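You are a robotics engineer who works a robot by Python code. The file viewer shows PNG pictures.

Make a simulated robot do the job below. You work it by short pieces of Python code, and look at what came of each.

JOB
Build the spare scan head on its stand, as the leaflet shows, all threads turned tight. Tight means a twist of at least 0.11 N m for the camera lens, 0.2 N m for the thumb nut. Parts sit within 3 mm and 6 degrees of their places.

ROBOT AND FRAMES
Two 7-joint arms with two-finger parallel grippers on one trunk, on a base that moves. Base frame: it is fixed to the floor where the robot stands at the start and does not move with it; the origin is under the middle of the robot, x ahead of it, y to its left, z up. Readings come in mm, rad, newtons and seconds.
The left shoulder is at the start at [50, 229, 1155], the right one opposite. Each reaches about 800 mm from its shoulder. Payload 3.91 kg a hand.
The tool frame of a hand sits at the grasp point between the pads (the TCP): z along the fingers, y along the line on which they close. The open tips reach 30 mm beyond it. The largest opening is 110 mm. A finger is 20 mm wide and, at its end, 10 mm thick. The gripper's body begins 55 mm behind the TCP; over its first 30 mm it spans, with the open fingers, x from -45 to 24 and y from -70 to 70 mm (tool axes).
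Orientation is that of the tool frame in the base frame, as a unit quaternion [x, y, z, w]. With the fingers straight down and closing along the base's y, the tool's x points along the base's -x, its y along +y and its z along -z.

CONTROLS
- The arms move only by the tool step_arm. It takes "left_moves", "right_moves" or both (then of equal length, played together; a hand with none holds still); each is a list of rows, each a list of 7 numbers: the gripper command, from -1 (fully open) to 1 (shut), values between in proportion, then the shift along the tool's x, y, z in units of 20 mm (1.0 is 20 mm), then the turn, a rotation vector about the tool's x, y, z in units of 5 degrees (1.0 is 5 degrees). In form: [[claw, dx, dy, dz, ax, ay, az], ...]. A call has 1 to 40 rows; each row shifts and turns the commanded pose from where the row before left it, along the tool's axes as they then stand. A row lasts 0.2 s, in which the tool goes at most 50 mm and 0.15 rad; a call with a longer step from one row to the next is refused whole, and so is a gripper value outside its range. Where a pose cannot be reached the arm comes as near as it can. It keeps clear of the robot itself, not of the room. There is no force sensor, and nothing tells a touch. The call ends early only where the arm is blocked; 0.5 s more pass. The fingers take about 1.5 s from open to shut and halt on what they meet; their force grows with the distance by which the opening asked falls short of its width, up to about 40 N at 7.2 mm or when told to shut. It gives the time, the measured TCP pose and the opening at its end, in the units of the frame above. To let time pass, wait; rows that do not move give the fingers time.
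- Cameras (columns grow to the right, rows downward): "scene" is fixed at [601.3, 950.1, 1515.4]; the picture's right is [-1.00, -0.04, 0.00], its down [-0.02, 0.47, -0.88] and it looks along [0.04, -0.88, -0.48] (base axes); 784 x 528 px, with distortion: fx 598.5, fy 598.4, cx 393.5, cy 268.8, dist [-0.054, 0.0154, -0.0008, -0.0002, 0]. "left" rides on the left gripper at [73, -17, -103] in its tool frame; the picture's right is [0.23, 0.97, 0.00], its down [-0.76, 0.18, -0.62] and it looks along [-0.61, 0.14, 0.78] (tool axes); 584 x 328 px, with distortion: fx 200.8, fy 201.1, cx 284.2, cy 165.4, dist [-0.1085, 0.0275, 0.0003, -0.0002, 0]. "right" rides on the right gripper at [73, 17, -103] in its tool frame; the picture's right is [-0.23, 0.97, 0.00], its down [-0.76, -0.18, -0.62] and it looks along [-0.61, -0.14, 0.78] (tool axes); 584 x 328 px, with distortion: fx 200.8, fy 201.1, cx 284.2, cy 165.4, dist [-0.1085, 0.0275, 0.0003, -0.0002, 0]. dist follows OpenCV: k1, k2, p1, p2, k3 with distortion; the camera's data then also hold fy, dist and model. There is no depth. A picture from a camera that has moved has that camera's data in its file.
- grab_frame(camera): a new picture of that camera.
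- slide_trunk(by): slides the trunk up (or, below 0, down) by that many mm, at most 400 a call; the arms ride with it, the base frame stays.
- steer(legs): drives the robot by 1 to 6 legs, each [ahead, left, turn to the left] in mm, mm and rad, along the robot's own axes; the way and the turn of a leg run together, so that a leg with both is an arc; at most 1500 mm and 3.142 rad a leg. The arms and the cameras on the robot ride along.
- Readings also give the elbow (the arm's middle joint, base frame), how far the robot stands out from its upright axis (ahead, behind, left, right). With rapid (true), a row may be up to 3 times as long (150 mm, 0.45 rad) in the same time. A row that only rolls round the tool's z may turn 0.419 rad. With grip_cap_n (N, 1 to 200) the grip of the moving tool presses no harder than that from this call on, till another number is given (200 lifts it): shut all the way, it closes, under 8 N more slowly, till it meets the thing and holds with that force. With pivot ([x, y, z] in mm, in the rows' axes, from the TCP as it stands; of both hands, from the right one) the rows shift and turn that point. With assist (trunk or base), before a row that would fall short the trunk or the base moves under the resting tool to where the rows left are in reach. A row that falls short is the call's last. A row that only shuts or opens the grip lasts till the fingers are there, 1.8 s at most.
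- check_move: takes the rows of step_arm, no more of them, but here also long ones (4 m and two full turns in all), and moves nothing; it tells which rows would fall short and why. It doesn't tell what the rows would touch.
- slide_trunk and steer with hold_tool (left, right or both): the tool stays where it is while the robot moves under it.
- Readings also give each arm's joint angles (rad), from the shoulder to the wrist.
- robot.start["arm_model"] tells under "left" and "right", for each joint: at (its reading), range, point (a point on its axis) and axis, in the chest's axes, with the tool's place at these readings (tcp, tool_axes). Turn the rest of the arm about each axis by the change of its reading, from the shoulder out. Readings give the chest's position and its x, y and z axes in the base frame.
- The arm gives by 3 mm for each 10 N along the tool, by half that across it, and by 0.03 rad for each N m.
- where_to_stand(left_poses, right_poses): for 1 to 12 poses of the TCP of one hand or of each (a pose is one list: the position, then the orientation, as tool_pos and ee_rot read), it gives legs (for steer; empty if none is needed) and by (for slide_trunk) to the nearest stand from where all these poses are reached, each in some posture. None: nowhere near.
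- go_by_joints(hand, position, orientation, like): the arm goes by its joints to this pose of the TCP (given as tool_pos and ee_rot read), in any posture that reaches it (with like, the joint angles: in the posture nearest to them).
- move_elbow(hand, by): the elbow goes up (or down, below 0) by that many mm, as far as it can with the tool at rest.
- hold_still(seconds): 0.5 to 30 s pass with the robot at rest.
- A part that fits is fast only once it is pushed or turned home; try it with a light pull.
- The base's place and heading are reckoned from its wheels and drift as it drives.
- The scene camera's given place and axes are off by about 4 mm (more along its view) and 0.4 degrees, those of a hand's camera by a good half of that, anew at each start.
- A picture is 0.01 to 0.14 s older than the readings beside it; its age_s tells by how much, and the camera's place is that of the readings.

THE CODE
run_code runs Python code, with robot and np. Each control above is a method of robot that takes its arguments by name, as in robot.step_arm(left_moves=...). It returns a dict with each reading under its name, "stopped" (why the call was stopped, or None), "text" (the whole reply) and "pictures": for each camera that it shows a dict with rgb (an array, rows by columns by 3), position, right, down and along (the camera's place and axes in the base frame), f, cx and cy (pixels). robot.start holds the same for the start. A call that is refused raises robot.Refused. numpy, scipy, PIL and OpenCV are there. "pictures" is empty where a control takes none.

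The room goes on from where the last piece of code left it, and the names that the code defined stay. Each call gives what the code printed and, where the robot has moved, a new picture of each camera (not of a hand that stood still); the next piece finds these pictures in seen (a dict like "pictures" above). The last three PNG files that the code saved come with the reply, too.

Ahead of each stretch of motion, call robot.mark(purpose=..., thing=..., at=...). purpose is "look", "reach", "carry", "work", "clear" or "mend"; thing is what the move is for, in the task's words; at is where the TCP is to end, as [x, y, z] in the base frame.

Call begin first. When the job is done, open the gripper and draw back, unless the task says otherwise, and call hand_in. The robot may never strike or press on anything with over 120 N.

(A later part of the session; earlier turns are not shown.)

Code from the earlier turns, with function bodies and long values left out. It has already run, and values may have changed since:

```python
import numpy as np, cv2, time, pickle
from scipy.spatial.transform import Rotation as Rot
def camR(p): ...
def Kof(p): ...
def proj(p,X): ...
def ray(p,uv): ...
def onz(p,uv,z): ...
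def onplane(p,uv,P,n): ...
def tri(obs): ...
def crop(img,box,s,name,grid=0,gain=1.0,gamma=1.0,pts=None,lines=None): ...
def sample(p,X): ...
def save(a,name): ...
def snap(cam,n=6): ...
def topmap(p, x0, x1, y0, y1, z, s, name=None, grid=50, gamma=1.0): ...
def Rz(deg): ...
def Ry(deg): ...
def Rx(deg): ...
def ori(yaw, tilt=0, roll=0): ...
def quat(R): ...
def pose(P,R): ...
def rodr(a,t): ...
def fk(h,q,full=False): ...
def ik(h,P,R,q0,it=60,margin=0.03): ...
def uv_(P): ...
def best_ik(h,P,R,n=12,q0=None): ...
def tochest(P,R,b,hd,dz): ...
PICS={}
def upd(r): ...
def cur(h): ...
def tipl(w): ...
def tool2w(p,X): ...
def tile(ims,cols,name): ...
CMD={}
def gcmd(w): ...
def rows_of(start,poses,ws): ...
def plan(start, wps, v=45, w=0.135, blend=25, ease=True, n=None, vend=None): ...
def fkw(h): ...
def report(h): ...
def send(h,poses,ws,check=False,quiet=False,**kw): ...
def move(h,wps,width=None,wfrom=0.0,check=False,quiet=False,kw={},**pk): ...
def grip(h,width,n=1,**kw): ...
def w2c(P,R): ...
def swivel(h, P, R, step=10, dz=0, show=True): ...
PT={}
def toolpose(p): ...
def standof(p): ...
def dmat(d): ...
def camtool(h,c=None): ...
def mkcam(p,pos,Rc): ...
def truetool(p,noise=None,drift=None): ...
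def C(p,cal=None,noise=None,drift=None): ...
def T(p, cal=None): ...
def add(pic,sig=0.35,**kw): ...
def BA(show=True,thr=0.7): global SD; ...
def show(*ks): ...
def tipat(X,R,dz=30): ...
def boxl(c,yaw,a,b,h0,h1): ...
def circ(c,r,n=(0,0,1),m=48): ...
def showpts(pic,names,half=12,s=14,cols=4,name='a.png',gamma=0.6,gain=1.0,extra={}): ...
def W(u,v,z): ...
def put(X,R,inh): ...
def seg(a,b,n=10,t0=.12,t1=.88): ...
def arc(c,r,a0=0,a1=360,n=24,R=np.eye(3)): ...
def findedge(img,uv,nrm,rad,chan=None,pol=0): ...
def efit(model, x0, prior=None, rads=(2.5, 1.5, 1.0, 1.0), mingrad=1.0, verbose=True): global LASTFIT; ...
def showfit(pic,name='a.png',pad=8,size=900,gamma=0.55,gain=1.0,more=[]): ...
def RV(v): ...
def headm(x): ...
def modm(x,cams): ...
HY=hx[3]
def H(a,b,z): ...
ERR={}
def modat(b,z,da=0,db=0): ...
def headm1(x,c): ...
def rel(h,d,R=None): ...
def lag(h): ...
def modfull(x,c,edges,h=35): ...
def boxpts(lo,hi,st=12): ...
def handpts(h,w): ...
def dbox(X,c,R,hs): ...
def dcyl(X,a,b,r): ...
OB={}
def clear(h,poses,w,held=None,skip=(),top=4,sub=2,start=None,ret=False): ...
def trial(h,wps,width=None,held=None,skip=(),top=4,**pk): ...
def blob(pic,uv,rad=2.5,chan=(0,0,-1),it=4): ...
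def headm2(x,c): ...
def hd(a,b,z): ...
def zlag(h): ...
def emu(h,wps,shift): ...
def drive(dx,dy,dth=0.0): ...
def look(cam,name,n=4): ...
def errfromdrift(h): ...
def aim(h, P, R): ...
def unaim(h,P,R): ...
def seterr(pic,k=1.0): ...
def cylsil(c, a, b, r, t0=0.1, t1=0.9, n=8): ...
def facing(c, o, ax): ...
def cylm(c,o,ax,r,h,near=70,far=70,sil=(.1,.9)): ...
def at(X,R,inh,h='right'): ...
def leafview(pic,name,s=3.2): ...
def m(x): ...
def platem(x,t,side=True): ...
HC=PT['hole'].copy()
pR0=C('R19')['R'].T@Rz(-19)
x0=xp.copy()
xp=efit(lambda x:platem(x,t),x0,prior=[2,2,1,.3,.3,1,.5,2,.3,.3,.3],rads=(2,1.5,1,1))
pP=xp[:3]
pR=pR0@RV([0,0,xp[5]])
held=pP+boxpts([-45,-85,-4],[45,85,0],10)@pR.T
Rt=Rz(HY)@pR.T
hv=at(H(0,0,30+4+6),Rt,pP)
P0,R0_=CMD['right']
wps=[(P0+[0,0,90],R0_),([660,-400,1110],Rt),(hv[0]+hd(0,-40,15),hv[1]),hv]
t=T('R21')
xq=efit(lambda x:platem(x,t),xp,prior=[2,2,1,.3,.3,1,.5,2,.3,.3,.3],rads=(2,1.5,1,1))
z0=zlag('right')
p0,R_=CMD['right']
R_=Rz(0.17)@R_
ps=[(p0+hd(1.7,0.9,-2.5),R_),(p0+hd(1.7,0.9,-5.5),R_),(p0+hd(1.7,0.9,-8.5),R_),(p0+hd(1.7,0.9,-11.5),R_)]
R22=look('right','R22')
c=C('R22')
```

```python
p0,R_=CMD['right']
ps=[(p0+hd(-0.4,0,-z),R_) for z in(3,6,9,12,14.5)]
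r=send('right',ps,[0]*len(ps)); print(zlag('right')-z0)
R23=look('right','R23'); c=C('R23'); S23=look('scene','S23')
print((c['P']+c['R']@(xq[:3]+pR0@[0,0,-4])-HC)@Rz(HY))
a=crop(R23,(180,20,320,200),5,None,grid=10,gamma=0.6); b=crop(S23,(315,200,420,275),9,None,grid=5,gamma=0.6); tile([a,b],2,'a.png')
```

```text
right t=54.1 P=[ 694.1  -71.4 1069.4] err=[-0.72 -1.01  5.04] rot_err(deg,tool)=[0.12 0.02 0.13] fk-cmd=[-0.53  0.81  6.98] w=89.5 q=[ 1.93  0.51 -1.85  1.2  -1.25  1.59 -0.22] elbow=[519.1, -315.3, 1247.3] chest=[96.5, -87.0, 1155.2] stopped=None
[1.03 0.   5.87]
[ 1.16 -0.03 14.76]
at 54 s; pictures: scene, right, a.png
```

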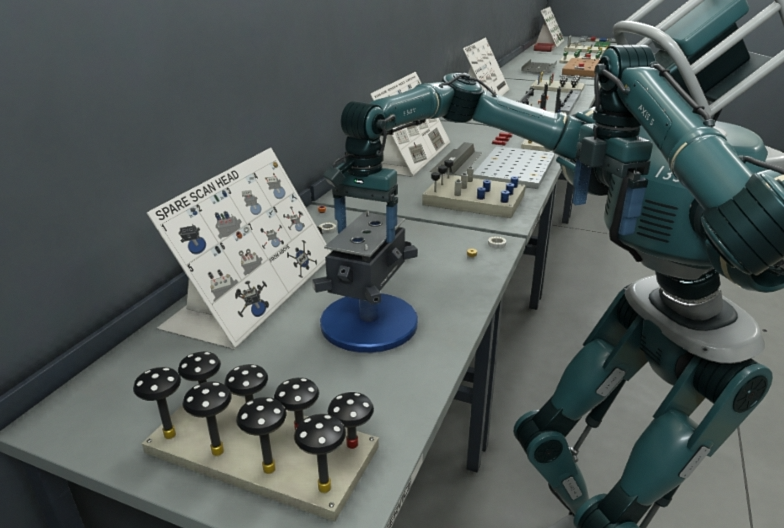

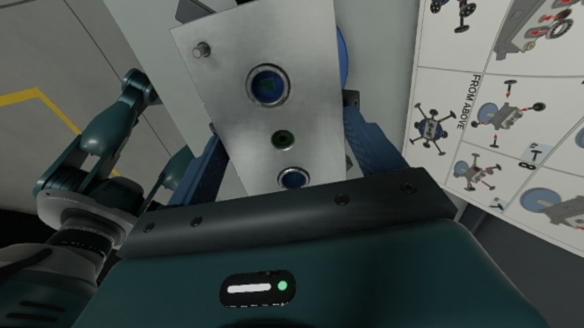

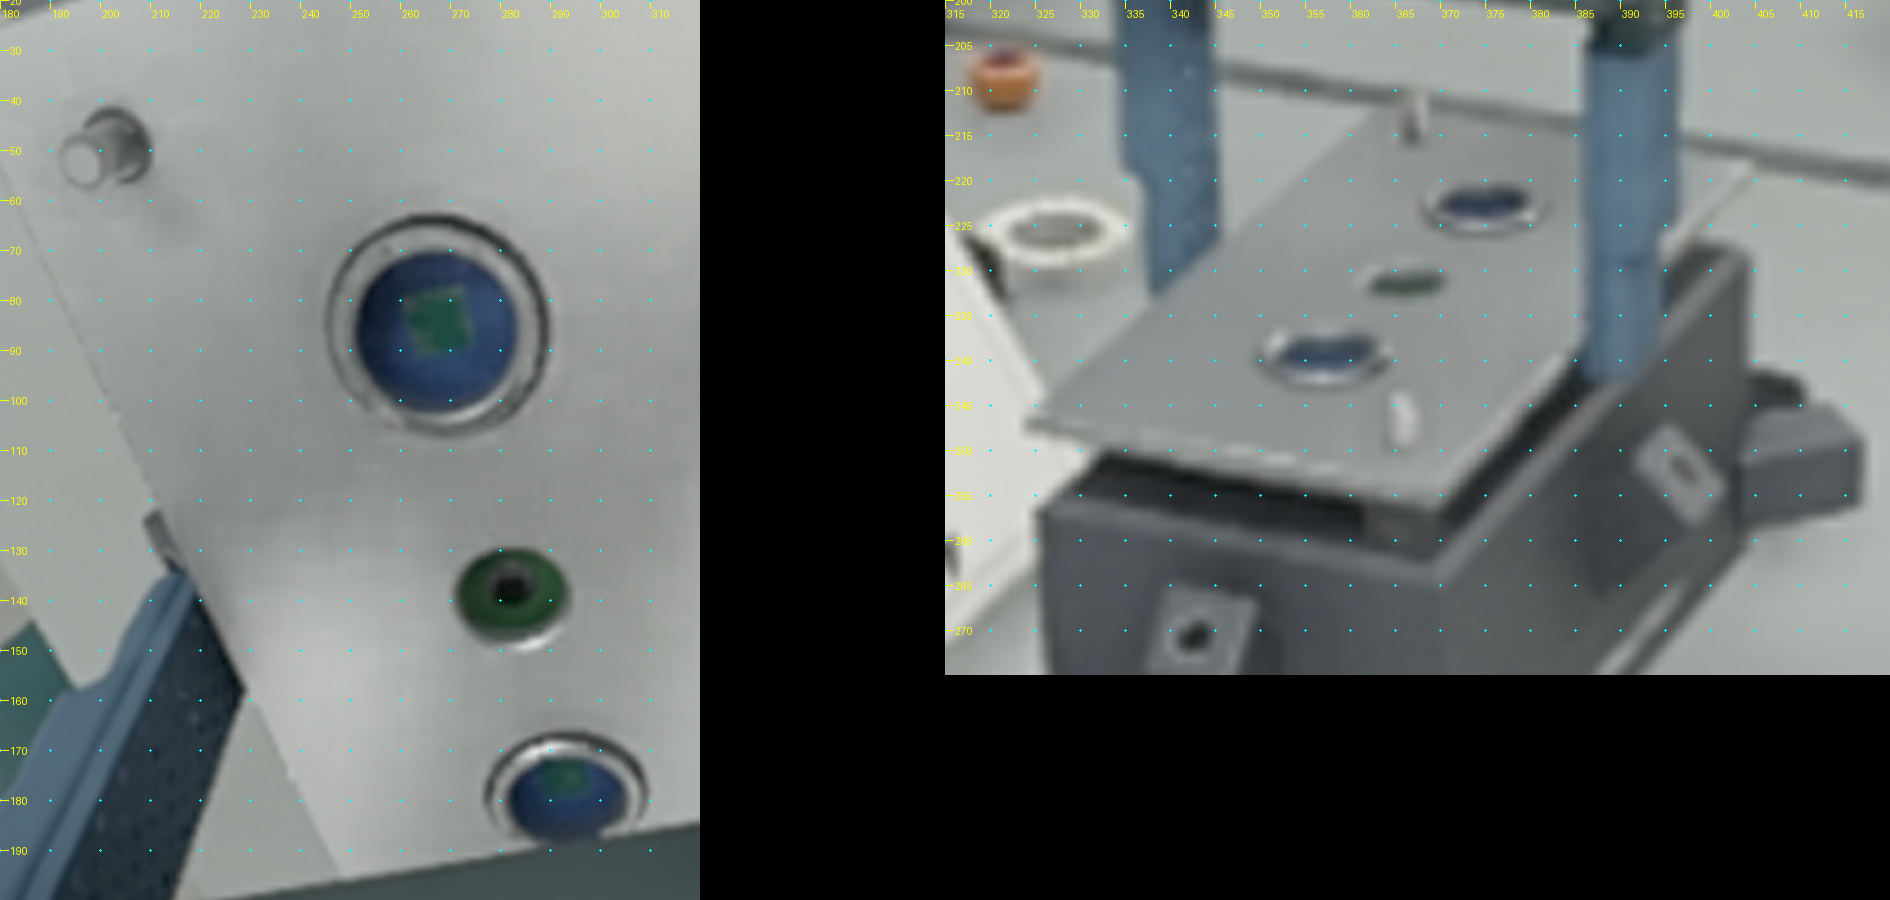

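```python
OB['mod1']=lambda X:dbox(X,H(0,0,10),Rz(HY),np.array([45,85,10]))
P0,R0_=CMD['right']
Rg=ori(-15); g=aim('right',*tipat(PT['nut1']-[0,0,8.5],Rg))
wps=[(P0+[0,0,58],R0_),([570,-220,1090],ori(-75)),(g[0]+[10,5,110],ori(-25)),(g[0]+[0,0,45],g[1]),g]
if trial('right',wps,width=106,blend=18,top=6):
    robot.mark(purpose='clear',thing='cover plate',at=list(P0+[0,0,58]))
    e=rel('right',[0,0,5.5]); r=send('right',[e,e],[0,104],quiet=True)
    robot.mark(purpose='reach',thing='thumb nut',at=list(g[0]))
    r=move('right',wps,width=42,wfrom=0.3,blend=18)
    R24=look('right','R24'); c=C('R24')
    crop(R24,(240,90,330,170),12,'a.png',grid=5,gamma=0.6,lines=[proj(c,arc(PT['nut1'],12,0,359))]+[proj(T('R24'),l) for l in tipl(R24['w'])])
```

```text
clearance: [('table', (7.2, 16, 'tip')), ('mod1', (7.7, 1, 'tip')), ('studs', (17.5, 4, 'tip')), ('head', (19.6, 1, 'tip')), ('lens1', (113.0, 16, 'box')), ('leaflet', (220.3, 1, 'tip'))]
16 rows: every row is in reach
right t=58.4 P=[ 463.7 -389.6  875.9] err=[-0.38  0.41  0.7 ] rot_err(deg,tool)=[ 0.14  0.21 -0.07] fk-cmd=[-0.48 -0.25  0.71] w=42.1 q=[ 1.88  1.95 -2.16  2.34 -1.86  1.44 -2.08] elbow=[245.9, -593.1, 1111.7] chest=[97.5, -87.9, 1152.0] stopped=None
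at 58 s; pictures: scene, right, a.png
```

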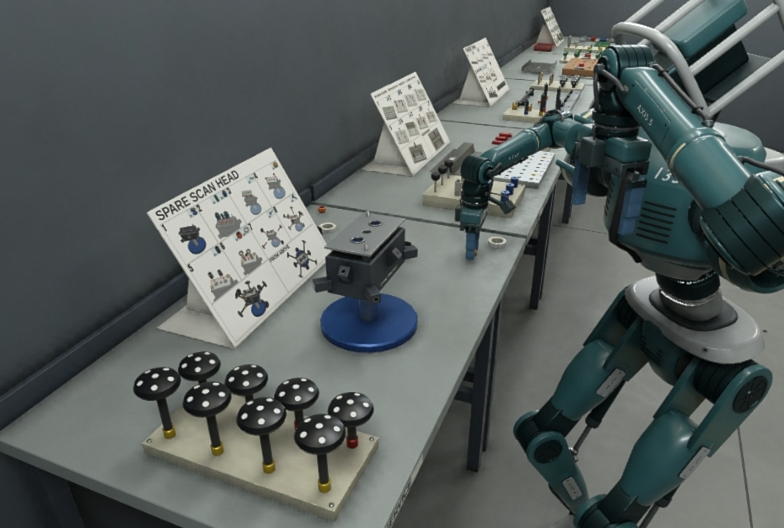

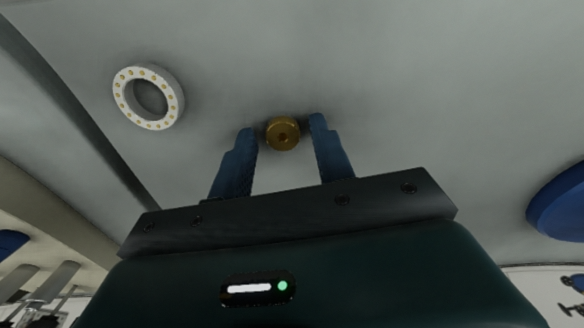

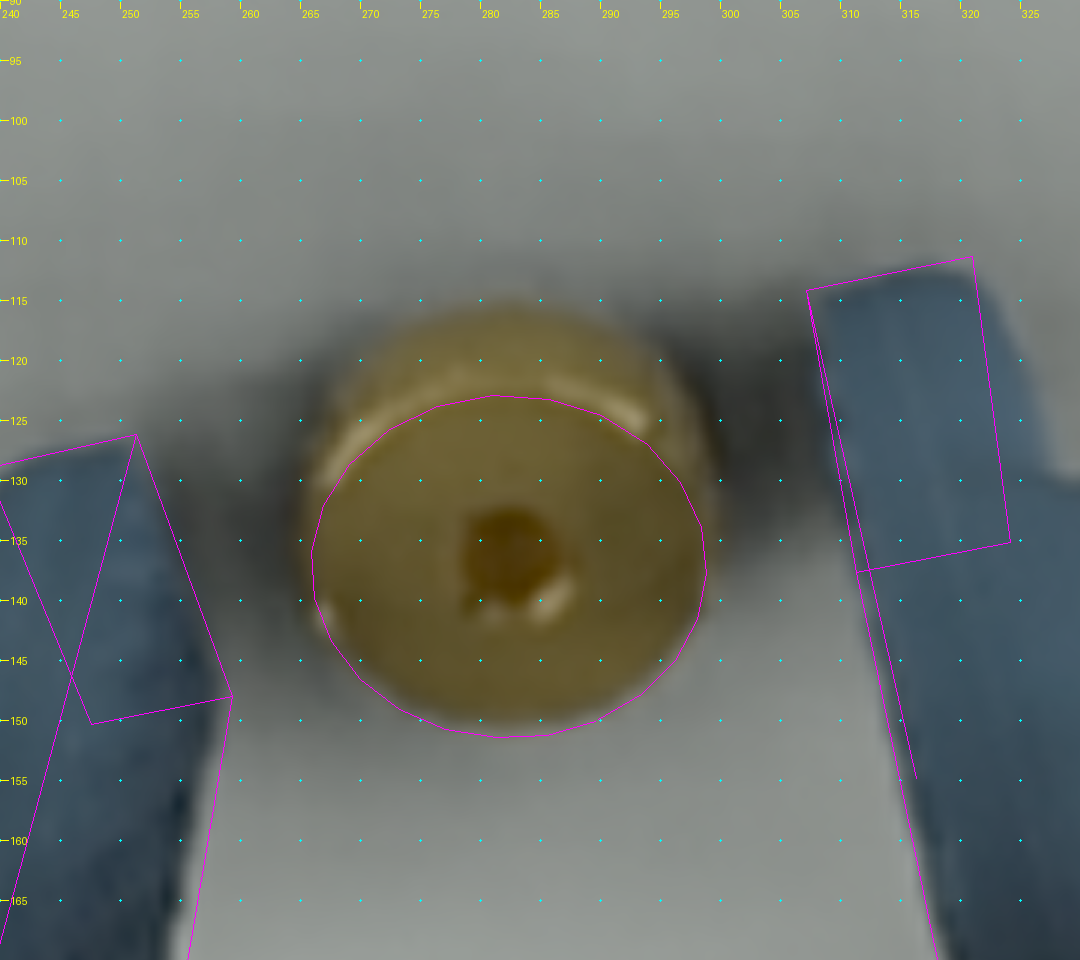

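```python
add('R24',nut1=(282.4,137.3))
t=T('R24'); c=C('R24'); up=c['R'].T@[0,0,1]; top=c['R'].T@(PT['nut1']-c['P']); print(top)
YEL=(0.7,0.3,-1.0)
def nutm(x,t,up,h=None):
    tp=x[:3]; F=facing(t,tp,up); o=tp-up*x[4]
    return [(t,arc(o,x[3],-55,55,12,F),dict(chan=YEL)),(t,arc(tp,x[3],115,245,14,F),dict(chan=YEL))]+[cc+(dict(chan=YEL),) for cc in cylsil(t,o,tp,x[3],n=4)]
xn=efit(lambda x:nutm(x,t,up),np.r_[top,12.5,11],prior=[2,2,.3,1,3]); a=showfit('R24',None,size=500)
ims=[a]
for n in('R19','R13'):
    cc=C(n); x=efit(lambda x:nutm(x,cc,np.array([0,0,1.])),np.r_[PT['nut1'],12.5,11],prior=[1,1,.3,1,3]); ims.append(showfit(n,None,size=500))
tile(ims,3,'a.png'); print('hole',onplane(t,[282.4,137.3],xn[:3],up)); show('m1bNR')
```

```text
[-0.59  0.26 22.15]
fit [ 0.77  0.56 22.16 12.42  8.4 ] sd [0.2  0.08 0.3  0.07 0.41]
  per-curve mean/rms/used [(-0.01, 0.19, 12), (-0.02, 0.19, 14), (-0.09, 0.19, 4), (0.01, 0.15, 4)]
fit [ 465.24 -390.18  853.39   12.03   10.44] sd [0.63 0.09 0.28 0.09 0.18]
  per-curve mean/rms/used [(-0.04, 0.28, 12), (-0.0, 0.09, 14), (-0.01, 0.09, 4), (-0.03, 0.2, 4)]
fit [ 465.11 -389.91  853.5    11.88    9.36] sd [0.12 0.42 0.28 0.13 0.4 ]
  per-curve mean/rms/used [(0.03, 0.18, 12), (0.0, 0.06, 14), (-0.01, 0.11, 4), (0.05, 0.19, 4)]
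hole [-0.09  0.37 22.16]
m1bNR [ 785.73 -626.9   839.87] uv [ 949.93 -328.66] sd [0.49 0.47 0.92]
at 58 s; pictures: a.png
```

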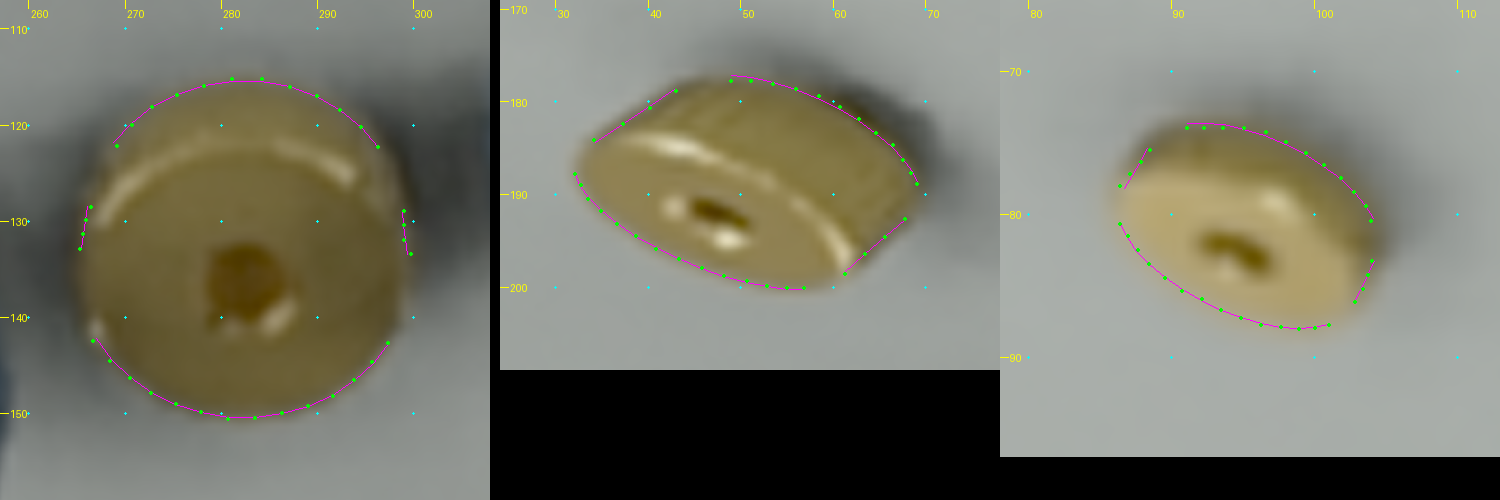

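```python
r=grip('right',0,grip_cap_n=20)
R25=look('right','R25'); t=T('R25')
xn=efit(lambda x:nutm(x,t,up)[:2],np.r_[xn[:3],12.2,9.5],prior=[2,2,.1,.1,.3]); a=showfit('R25',None,size=500,pad=14)
BA(show=False); HC=PT['hole'].copy(); show('hole','studR','nut1')
nP=np.array([0.2,0.0,36.0]); held=np.concatenate([arc([0,0,z],12,n=12) for z in(22,32)]+[arc([0,0,36],7,n=8)])
ERR['right']=(np.array([-0.4,-0.2,0.5]),RV([0,0,0]))
SR=H(30.3,-70.2,29.3)
for yaw in(38,):
    Rt=ori(yaw); hv=at(SR+[0,0,23],Rt,nP); P0,R0_=CMD['right']
    wps=[(P0+[0,0,70],R0_),([590,-270,1090],ori(15)),(hv[0]+[-15,-15,12],hv[1]),hv]
    ps=plan(CMD['right'],[(np.array(P,float),R) for P,R in wps],blend=18); clear('right',ps,25,held)
    roll=[(hv[0]-[0,0,23],hv[1]@Rz(k)) for k in np.arange(0,331,22)]
    send('right',ps+roll,[0]*(len(ps)+len(roll)),check=True)
a.save('a.png')
```

```text
right t=59.8 P=[ 464.2 -391.   877.3] err=[ 0.12 -0.99  2.1 ] rot_err(deg,tool)=[ 0.13  0.1  -0.07] fk-cmd=[-0.5  -0.24  1.74] w=24.2 q=[ 1.88  1.96 -2.15  2.34 -1.86  1.45 -2.08] elbow=[245.9, -593.1, 1111.7] chest=[97.4, -87.9, 1152.0] stopped=None
fit [ 1.11  0.27 22.17 12.18  9.31] sd [0.11 0.09 0.1  0.07 0.32]
  per-curve mean/rms/used [(-0.02, 0.2, 12), (-0.03, 0.19, 14)]
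hole [ 693.48  -73.54 1027.31] uv [678.26 162.17] sd [0.46 0.38 0.54]
studR [ 698.9  -150.26 1056.53] uv [708.97  91.66] sd [0.51 0.61 0.55]
nut1 [ 464.51 -389.83  853.4 ] uv [ 567.99 -212.41] sd [0.6  0.64 0.55]
clearance: [('studs', (21.8, 12, 'held')), ('table', (22.9, 1, 'held')), ('mod1', (31.8, 12, 'held')), ('head', (51.8, 12, 'held'))]
28 rows: every row is in reach
at 60 s; pictures: scene, right, a.png
```

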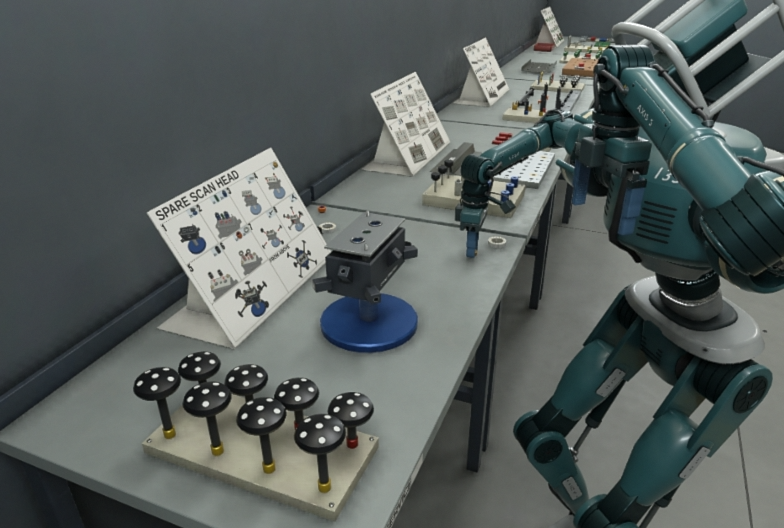

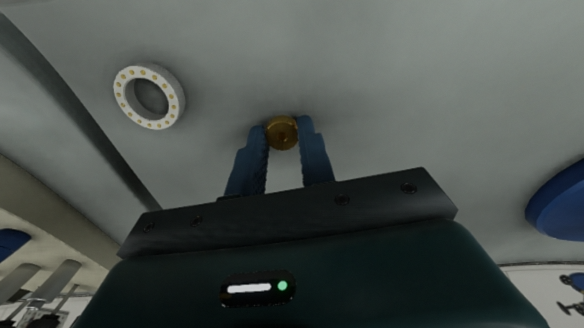

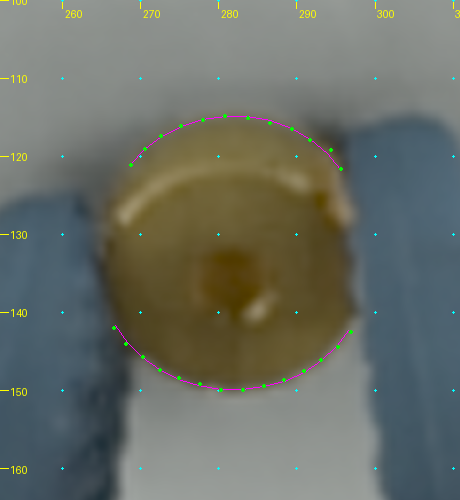

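```python
robot.mark(purpose='carry',thing='thumb nut',at=list(at(SR,Rt,nP)[0]))
r=move('right',wps,blend=18)
R26=look('right','R26'); c=C('R26'); S26=look('scene','S26')
a=crop(R26,(240,60,420,180),7.5,'a.png',grid=10,gamma=0.7,lines=[proj(c,arc(SR,3,0,359)),proj(c,arc(SR-[0,0,10.3],4,0,359)),proj(c,arc(H(0,-40,20),13,0,359)),proj(c,arc(H(0,0,19),8.5,0,359))])
crop(S26,(345,170,395,230),14,'b.png',grid=5,gamma=0.6)
```

```text
right t=62.6 P=[ 700.4 -147.  1117. ] err=[2.05 1.61 1.89] rot_err(deg,tool)=[-0.07 -0.15  0.04] fk-cmd=[2.54 0.81 1.02] w=24.2 q=[ 2.    0.69 -1.78  1.26 -1.28  1.73 -2.88] elbow=[508.4, -373.3, 1253.9] chest=[98.2, -88.9, 1153.0] stopped=None
at 63 s; pictures: scene, right, a.png, b.png
```

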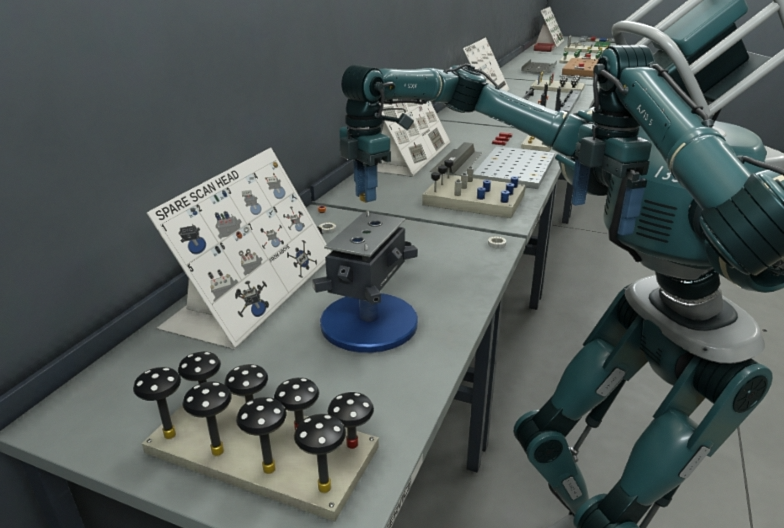

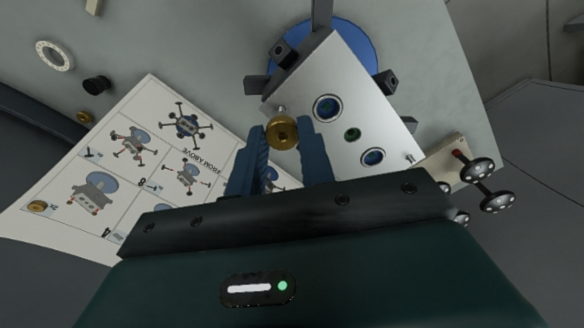

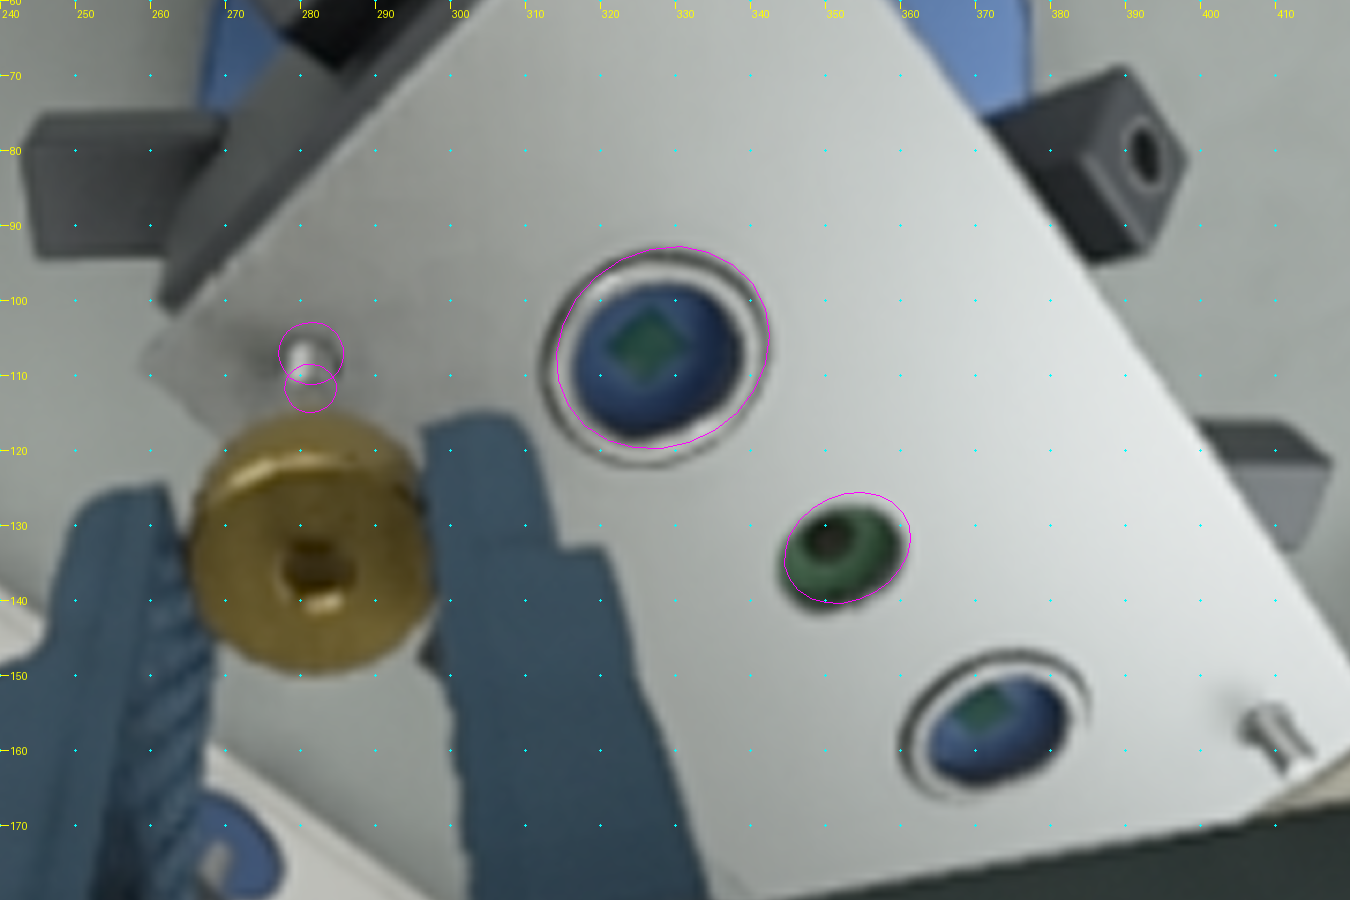

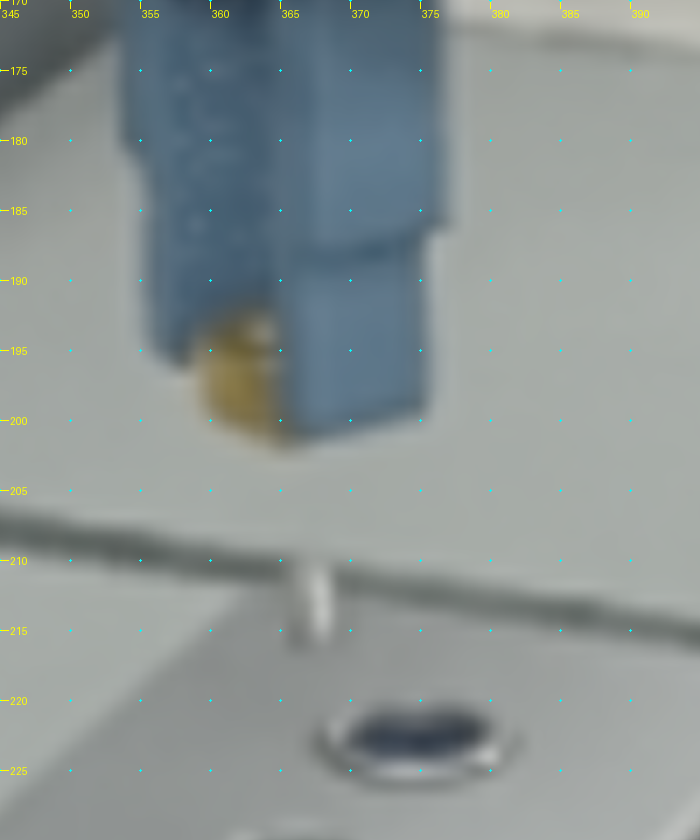

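```python
def topm(x,c,which=(-40,0,40),a0=0,a1=360):
    o=x[:3]; R=Rz(x[3]); out=[]
    for b in which:
        out.append((c,arc(o+R@[0,b,19],8.5,a0,a1,16,R)) if b==0 else (c,arc(o+R@[0,b,20],10.4,a0,a1,20,R)))
    return out
c=C('R26')
h26=efit(lambda x:topm(x,c),np.r_[HC,HY],prior=[1.5,1.5,.7,.15]); a=showfit('R26',None,size=700)
sr=h26[:3]+Rz(h26[3])@[30,-70,29.3]; sl=h26[:3]+Rz(h26[3])@[-30,70,29.3]
b=crop(R26,(268,98,294,124),26,None,grid=5,gamma=1.2,gain=1.5,lines=[proj(c,arc(sr,3,0,359)),proj(c,arc(sr-[0,0,10.3],4,0,359))])
tile([a,b],2,'a.png'); print('stud in tool',c['R'].T@(sr-c['P']),proj(c,sl))
t=T('R26'); xn2=efit(lambda x:nutm(x,t,up)[:2],xn,prior=[2,2,.1,.1,.3]); print(onplane(t,[282.1,136.8],xn[:3],up))
```

```text
fit [ 694.56  -74.4  1029.47  -19.05] sd [0.13 0.2  0.35 0.09]
  per-curve mean/rms/used [(0.06, 0.27, 20), (-0.15, 0.31, 16), (-0.1, 0.2, 20)]
stud in tool [ 2.76 -0.93 58.31] [413.73 162.47]
fit [ 1.16  0.2  22.17 12.14  9.2 ] sd [0.11 0.1  0.1  0.06 0.29]
  per-curve mean/rms/used [(-0.01, 0.25, 12), (-0.03, 0.18, 14)]
[ 0.34  0.23 22.17]
at 63 s; pictures: a.png
```

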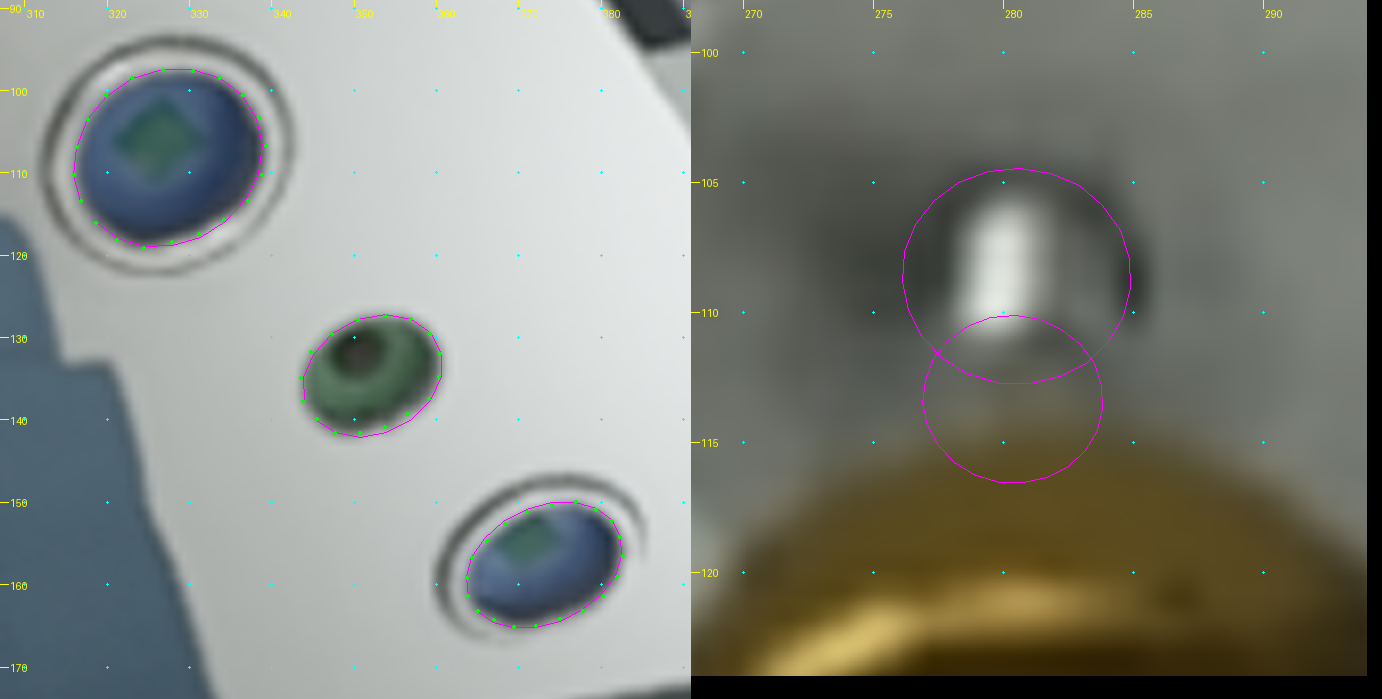

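```python
p0,R_=CMD['right']; d=R_@[2.3,-0.6,0]
z0=np.array([0,0,1.2])
ps=plan(CMD['right'],[(p0+d+[0,0,-12],R_),(p0+d+[0,0,-28],R_)],v=7,blend=3)
r=send('right',ps,[0]*len(ps)); print(zlag('right'))
R27=look('right','R27'); c=C('R27'); S27=look('scene','S27')
h=efit(lambda x:topm(x,c,(-40,0)),h26,prior=[1.5,1.5,.7,.05]); sr=h[:3]+Rz(h[3])@[30,-70,29.3]; print('stud in tool',c['R'].T@(sr-c['P']))
a=crop(R27,(250,100,370,170),8,None,grid=10,gamma=0.7); b=crop(S27,(345,185,395,230),12,None,grid=5,gamma=0.6); tile([a,b],2,'a.png')
```

```text
right t=64.1 P=[ 698.2 -150.1 1090. ] err=[1.29 0.4  2.89] rot_err(deg,tool)=[-0.18 -0.55  0.04] fk-cmd=[1.72 0.31 2.76] w=24.2 q=[ 1.96  0.73 -1.79  1.33 -1.3   1.67 -2.86] elbow=[507.9, -381.9, 1242.6] chest=[97.8, -88.4, 1153.1] stopped=None
[1.5  0.35 2.82]
fit [ 694.65  -74.53 1028.41  -19.05] sd [0.17 0.24 0.44 0.05]
  per-curve mean/rms/used [(0.02, 0.32, 20), (-0.05, 0.28, 16)]
stud in tool [-0.55 -0.56 32.97]
at 64 s; pictures: scene, right, a.png
```

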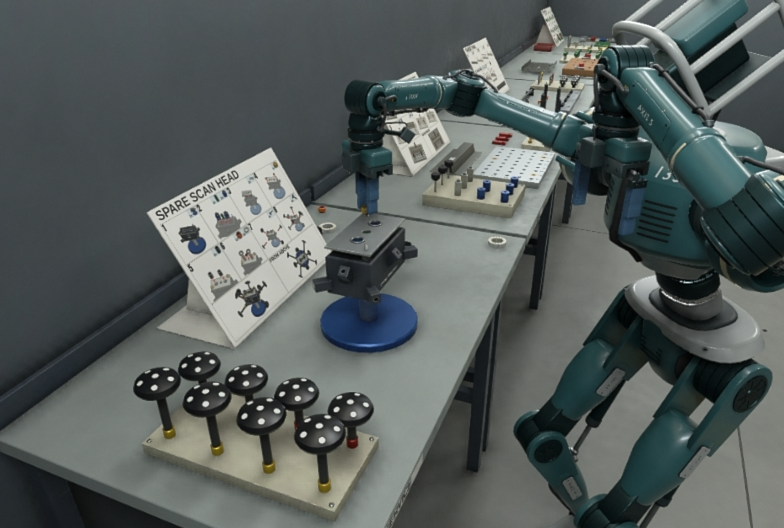

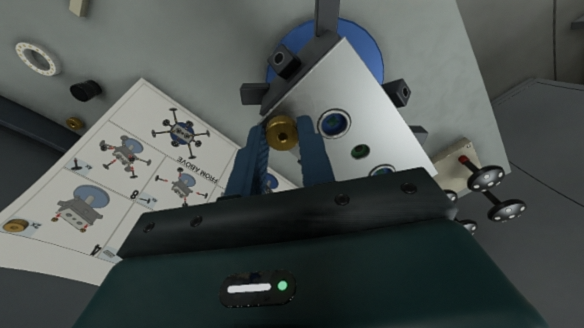

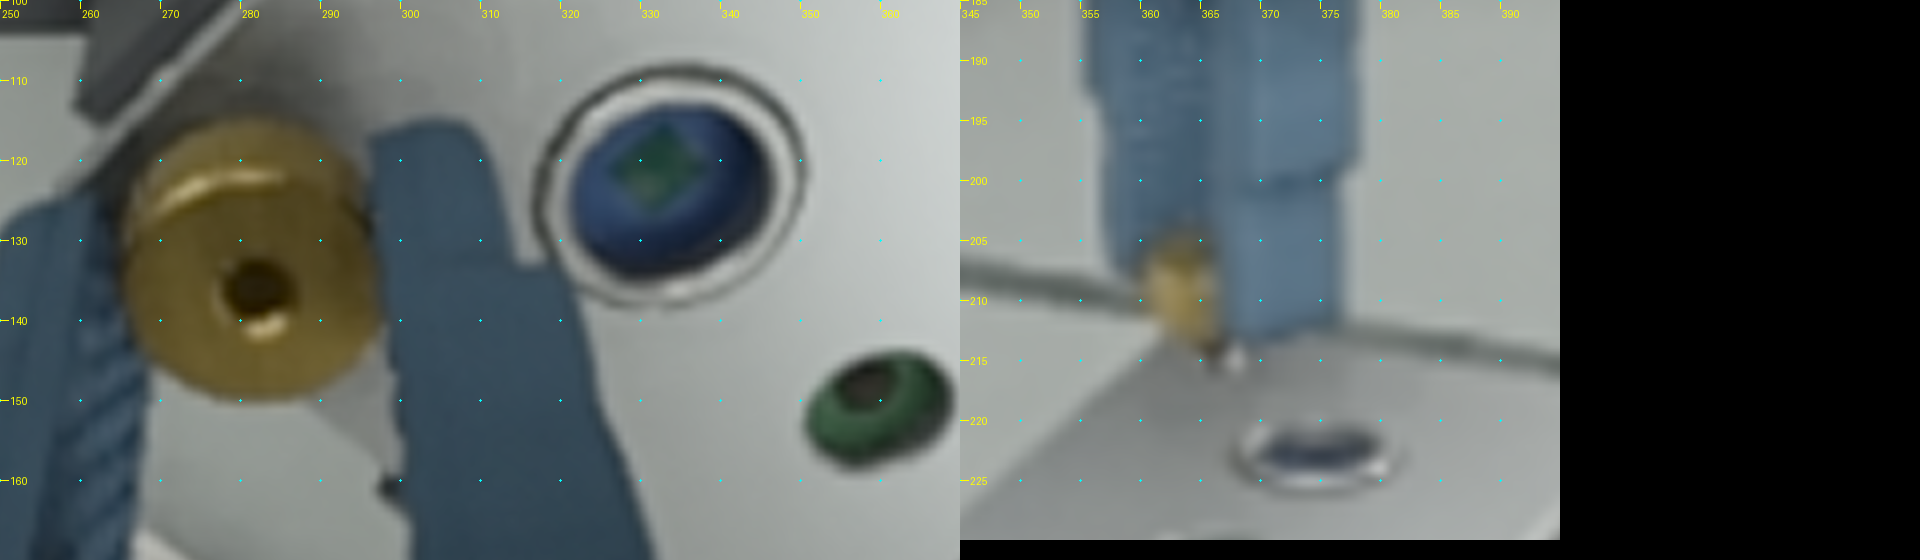

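```python
def rollposes(start,deg,step=23.5):
    n=int(np.ceil(abs(deg)/step)); return [(start[0],start[1]@Rz(deg*(i+1)/n)) for i in range(n)]
def rollerr(h):
    P,R=cur(h); return np.degrees(Rot.from_matrix(CMD[h][1].T@R).as_rotvec())[2]
robot.mark(purpose='work',thing='thumb nut',at=list(CMD['right'][0]))
p0,R_=CMD['right']; s=(p0+R_@[-0.6,-0.4,0]+[0,0,-1.5],R_)
ps=[s]+rollposes(s,328)
r=send('right',ps,[0]*len(ps)); print(zlag('right'))
R28=look('right','R28'); c=C('R28'); S28=look('scene','S28')
h=efit(lambda x:topm(x,c,(-40,)),h26,prior=[1.5,1.5,.7,.05]); sr=h[:3]+Rz(h[3])@[30,-70,29.3]; print('stud in tool',c['R'].T@(sr-c['P']))
a=crop(R28,(250,60,400,170),6,None,grid=10,gamma=0.7); b=crop(S28,(345,185,395,230),12,None,grid=5,gamma=0.6); tile([a,b],2,'a.png')
```

```text
right t=67.5 P=[ 698.2 -149.4 1088. ] err=[0.57 1.04 2.39] rot_err(deg,tool)=[ 0.26 -0.38 -0.35] fk-cmd=[1.6  0.04 2.45] w=23.9 q=[ 2.21  0.64 -2.24  1.33 -1.02  1.46  2.77] elbow=[487.6, -369.2, 1295.2] chest=[98.0, -88.6, 1153.2] stopped=None
[1.09 0.54 2.42]
fit [ 695.41  -75.08 1029.6   -19.05] sd [0.13 0.5  0.67 0.05]
  per-curve mean/rms/used [(0.06, 0.12, 10)]
stud in tool [ 0.62 -0.63 29.39]
at 68 s; pictures: scene, right, a.png
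```

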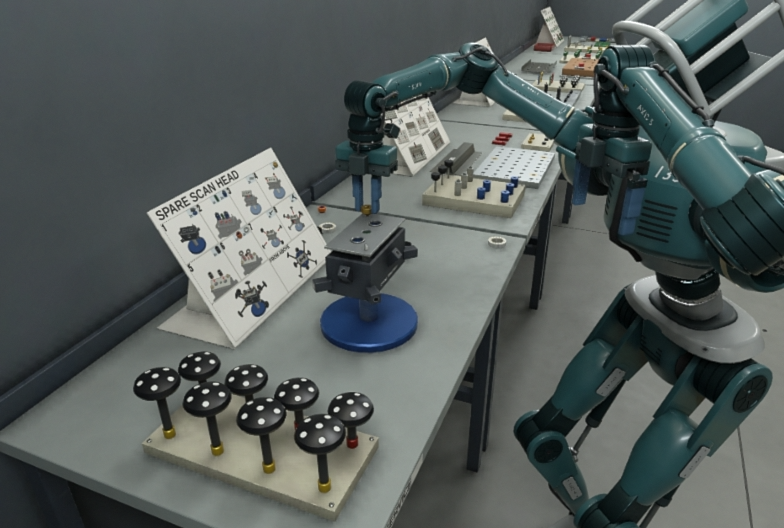

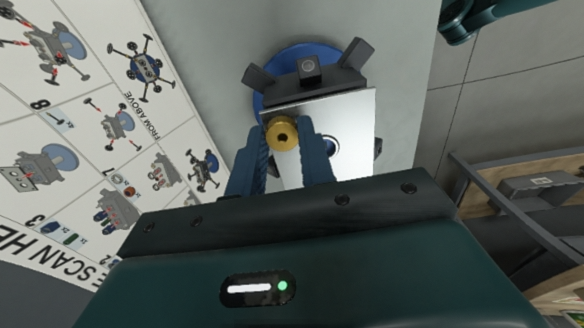

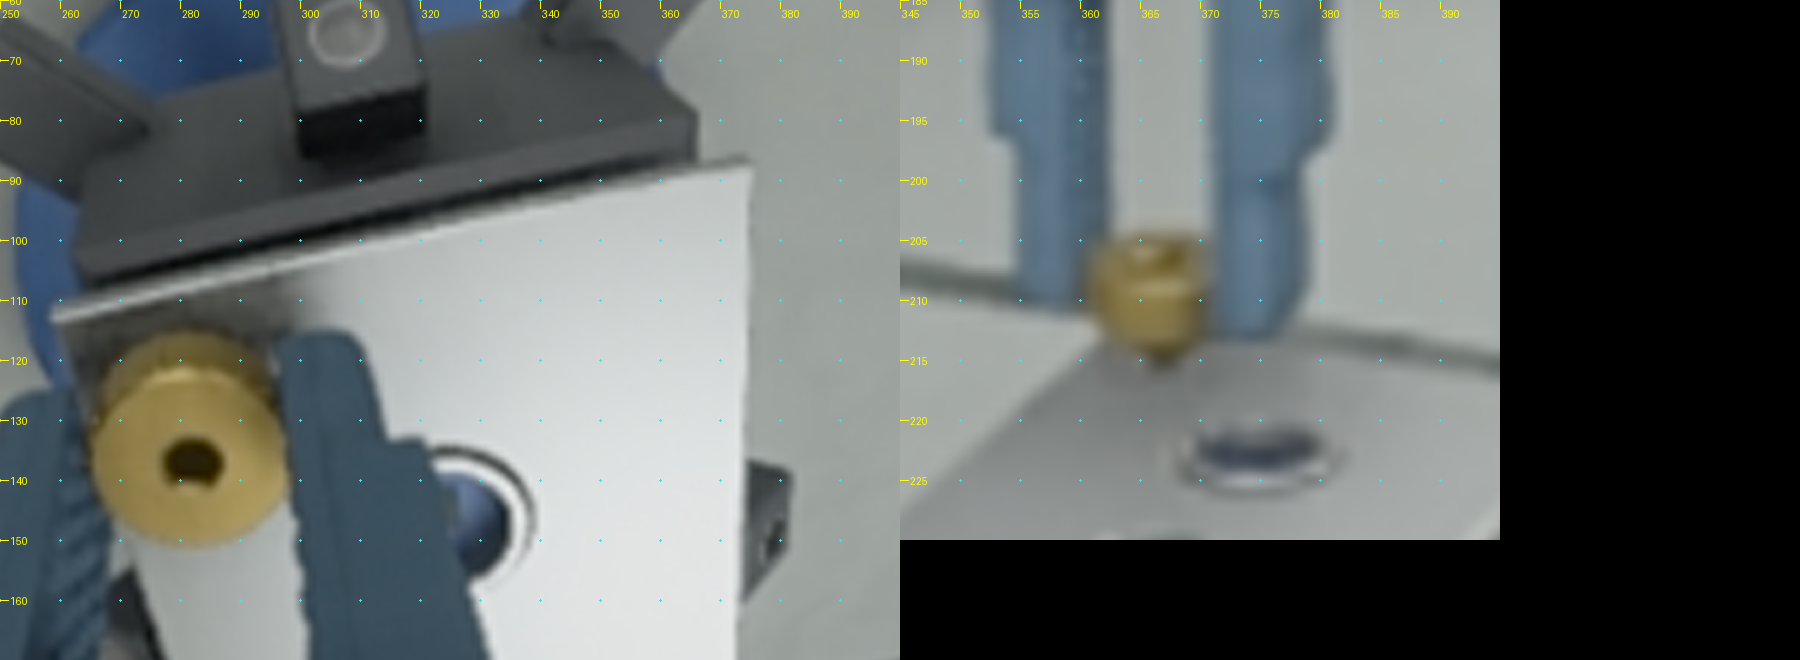

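```python
leafview('R28','b.png')
def dshift(a,b,box):
    x0,y0,x1,y1=box; A=PICS[a]['rgb'].mean(2).astype(np.float32); B=PICS[b]['rgb'].mean(2).astype(np.float32)
    Wm=np.array([[1,0,x0],[0,1,y0]],np.float32)
    cc,Wm=cv2.findTransformECC(A[y0:y1,x0:x1],B,Wm,cv2.MOTION_TRANSLATION,(3,100,1e-6),None,1); return np.array([Wm[0,2]-x0,Wm[1,2]-y0]),round(cc,4)
r=send('right',[rel('right',[0,0,3.5])],[0]); print(zlag('right'))
R29=look('right','R29')
print('plate corner',dshift('R28','R29',(360,78,385,100)),'ring',dshift('R28','R29',(326,130,345,160)),'nut',dshift('R28','R29',(272,125,292,148)))
c=C('R28'); X=H(-45,-85,19); print('per mm up',proj(c,X-[0,0,1])-proj(c,X))
```

```text
right t=67.9 P=[ 698.3 -149.4 1088. ] err=[ 0.67  1.04 -1.11] rot_err(deg,tool)=[ 0.1  -0.35 -0.35] fk-cmd=[ 1.45  0.25 -1.31] w=23.9 q=[ 2.21  0.63 -2.24  1.33 -1.02  1.47  2.77] elbow=[487.6, -369.2, 1295.2] chest=[98.2, -88.5, 1153.1] stopped=None
[ 1.06  0.65 -1.21]
plate corner (array([-0.04, -0.13], dtype=float32), 0.9992) ring (array([ 0.04, -0.06], dtype=float32), 0.9988) nut (array([ 0.01, -0.01], dtype=float32), 0.9997)
per mm up [-0.52 -0.43]
at 68 s; pictures: scene, b.png
```

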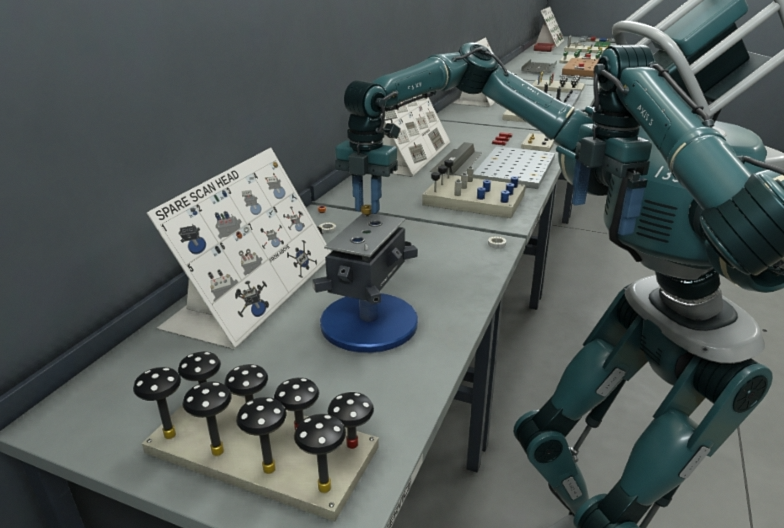

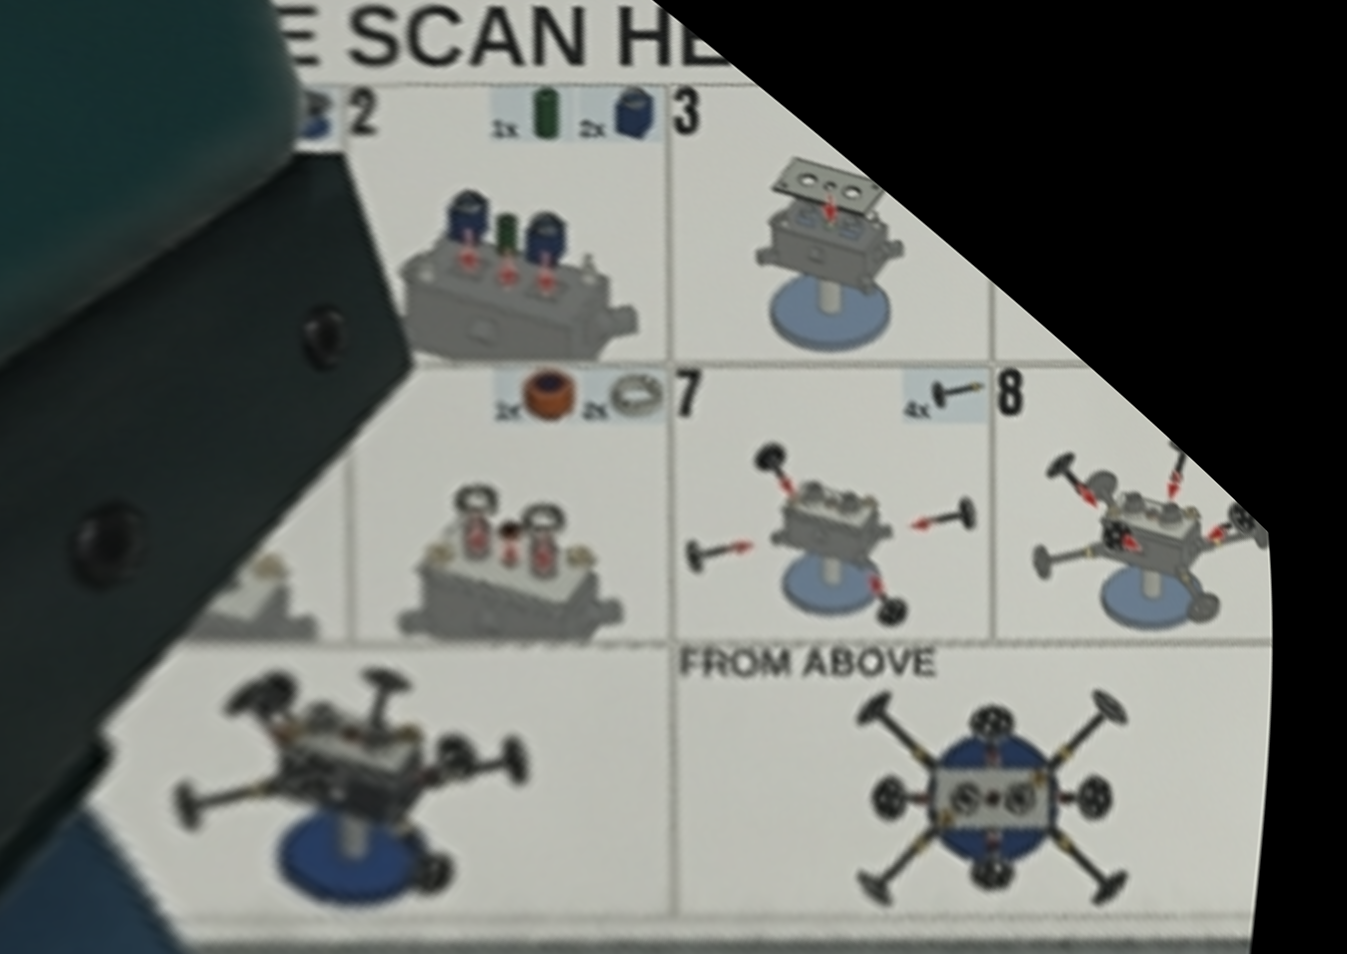

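```python
def stroke(h,dz,wopen,deg=328,back=None,d=(0,0),**kw):
    s=rel(h,[d[0],d[1],dz]); back=deg if back is None else back
    b=rollposes(s,-back); f=rollposes(b[-1],deg)
    ps=[s,s]+b+[b[-1]]+f; ws=[0,wopen]+[wopen]*len(b)+[0]+[0]*len(f)
    return send(h,ps,ws,**kw)
r=stroke('right',-3.0,32); print(zlag('right'))
R30=look('right','R30'); S30=look('scene','S30')
print('plate corner',dshift('R28','R30',(360,78,385,100)),'nut',dshift('R28','R30',(272,125,292,148)),'scene nut',dshift('S28','S30',(362,202,371,211)),'fingers',dshift('S28','S30',(372,192,384,203)))
a=crop(R30,(250,60,400,170),6,None,grid=10,gamma=0.7); b=crop(S30,(345,185,395,230),12,None,grid=5,gamma=0.6); tile([a,b],2,'a.png')
```

```text
right t=75.5 P=[ 698.3 -150.  1087.4] err=[0.67 0.44 1.29] rot_err(deg,tool)=[ 0.17 -0.44 -0.1 ] fk-cmd=[ 0.8  -0.82 -1.32] w=24.1 q=[ 2.2   0.64 -2.23  1.33 -1.03  1.46  2.78] elbow=[489.2, -369.0, 1290.7] chest=[98.2, -88.7, 1152.5] stopped=None
[ 0.74 -0.19 -0.01]
plate corner (array([1.38, 2.2 ], dtype=float32), 0.9936) nut (array([0.33, 2.57], dtype=float32), 0.9943) scene nut (array([0.09, 0.49], dtype=float32), 0.9525) fingers (array([0.12, 1.26], dtype=float32), 0.995)
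at 76 s; pictures: scene, right, a.png
```

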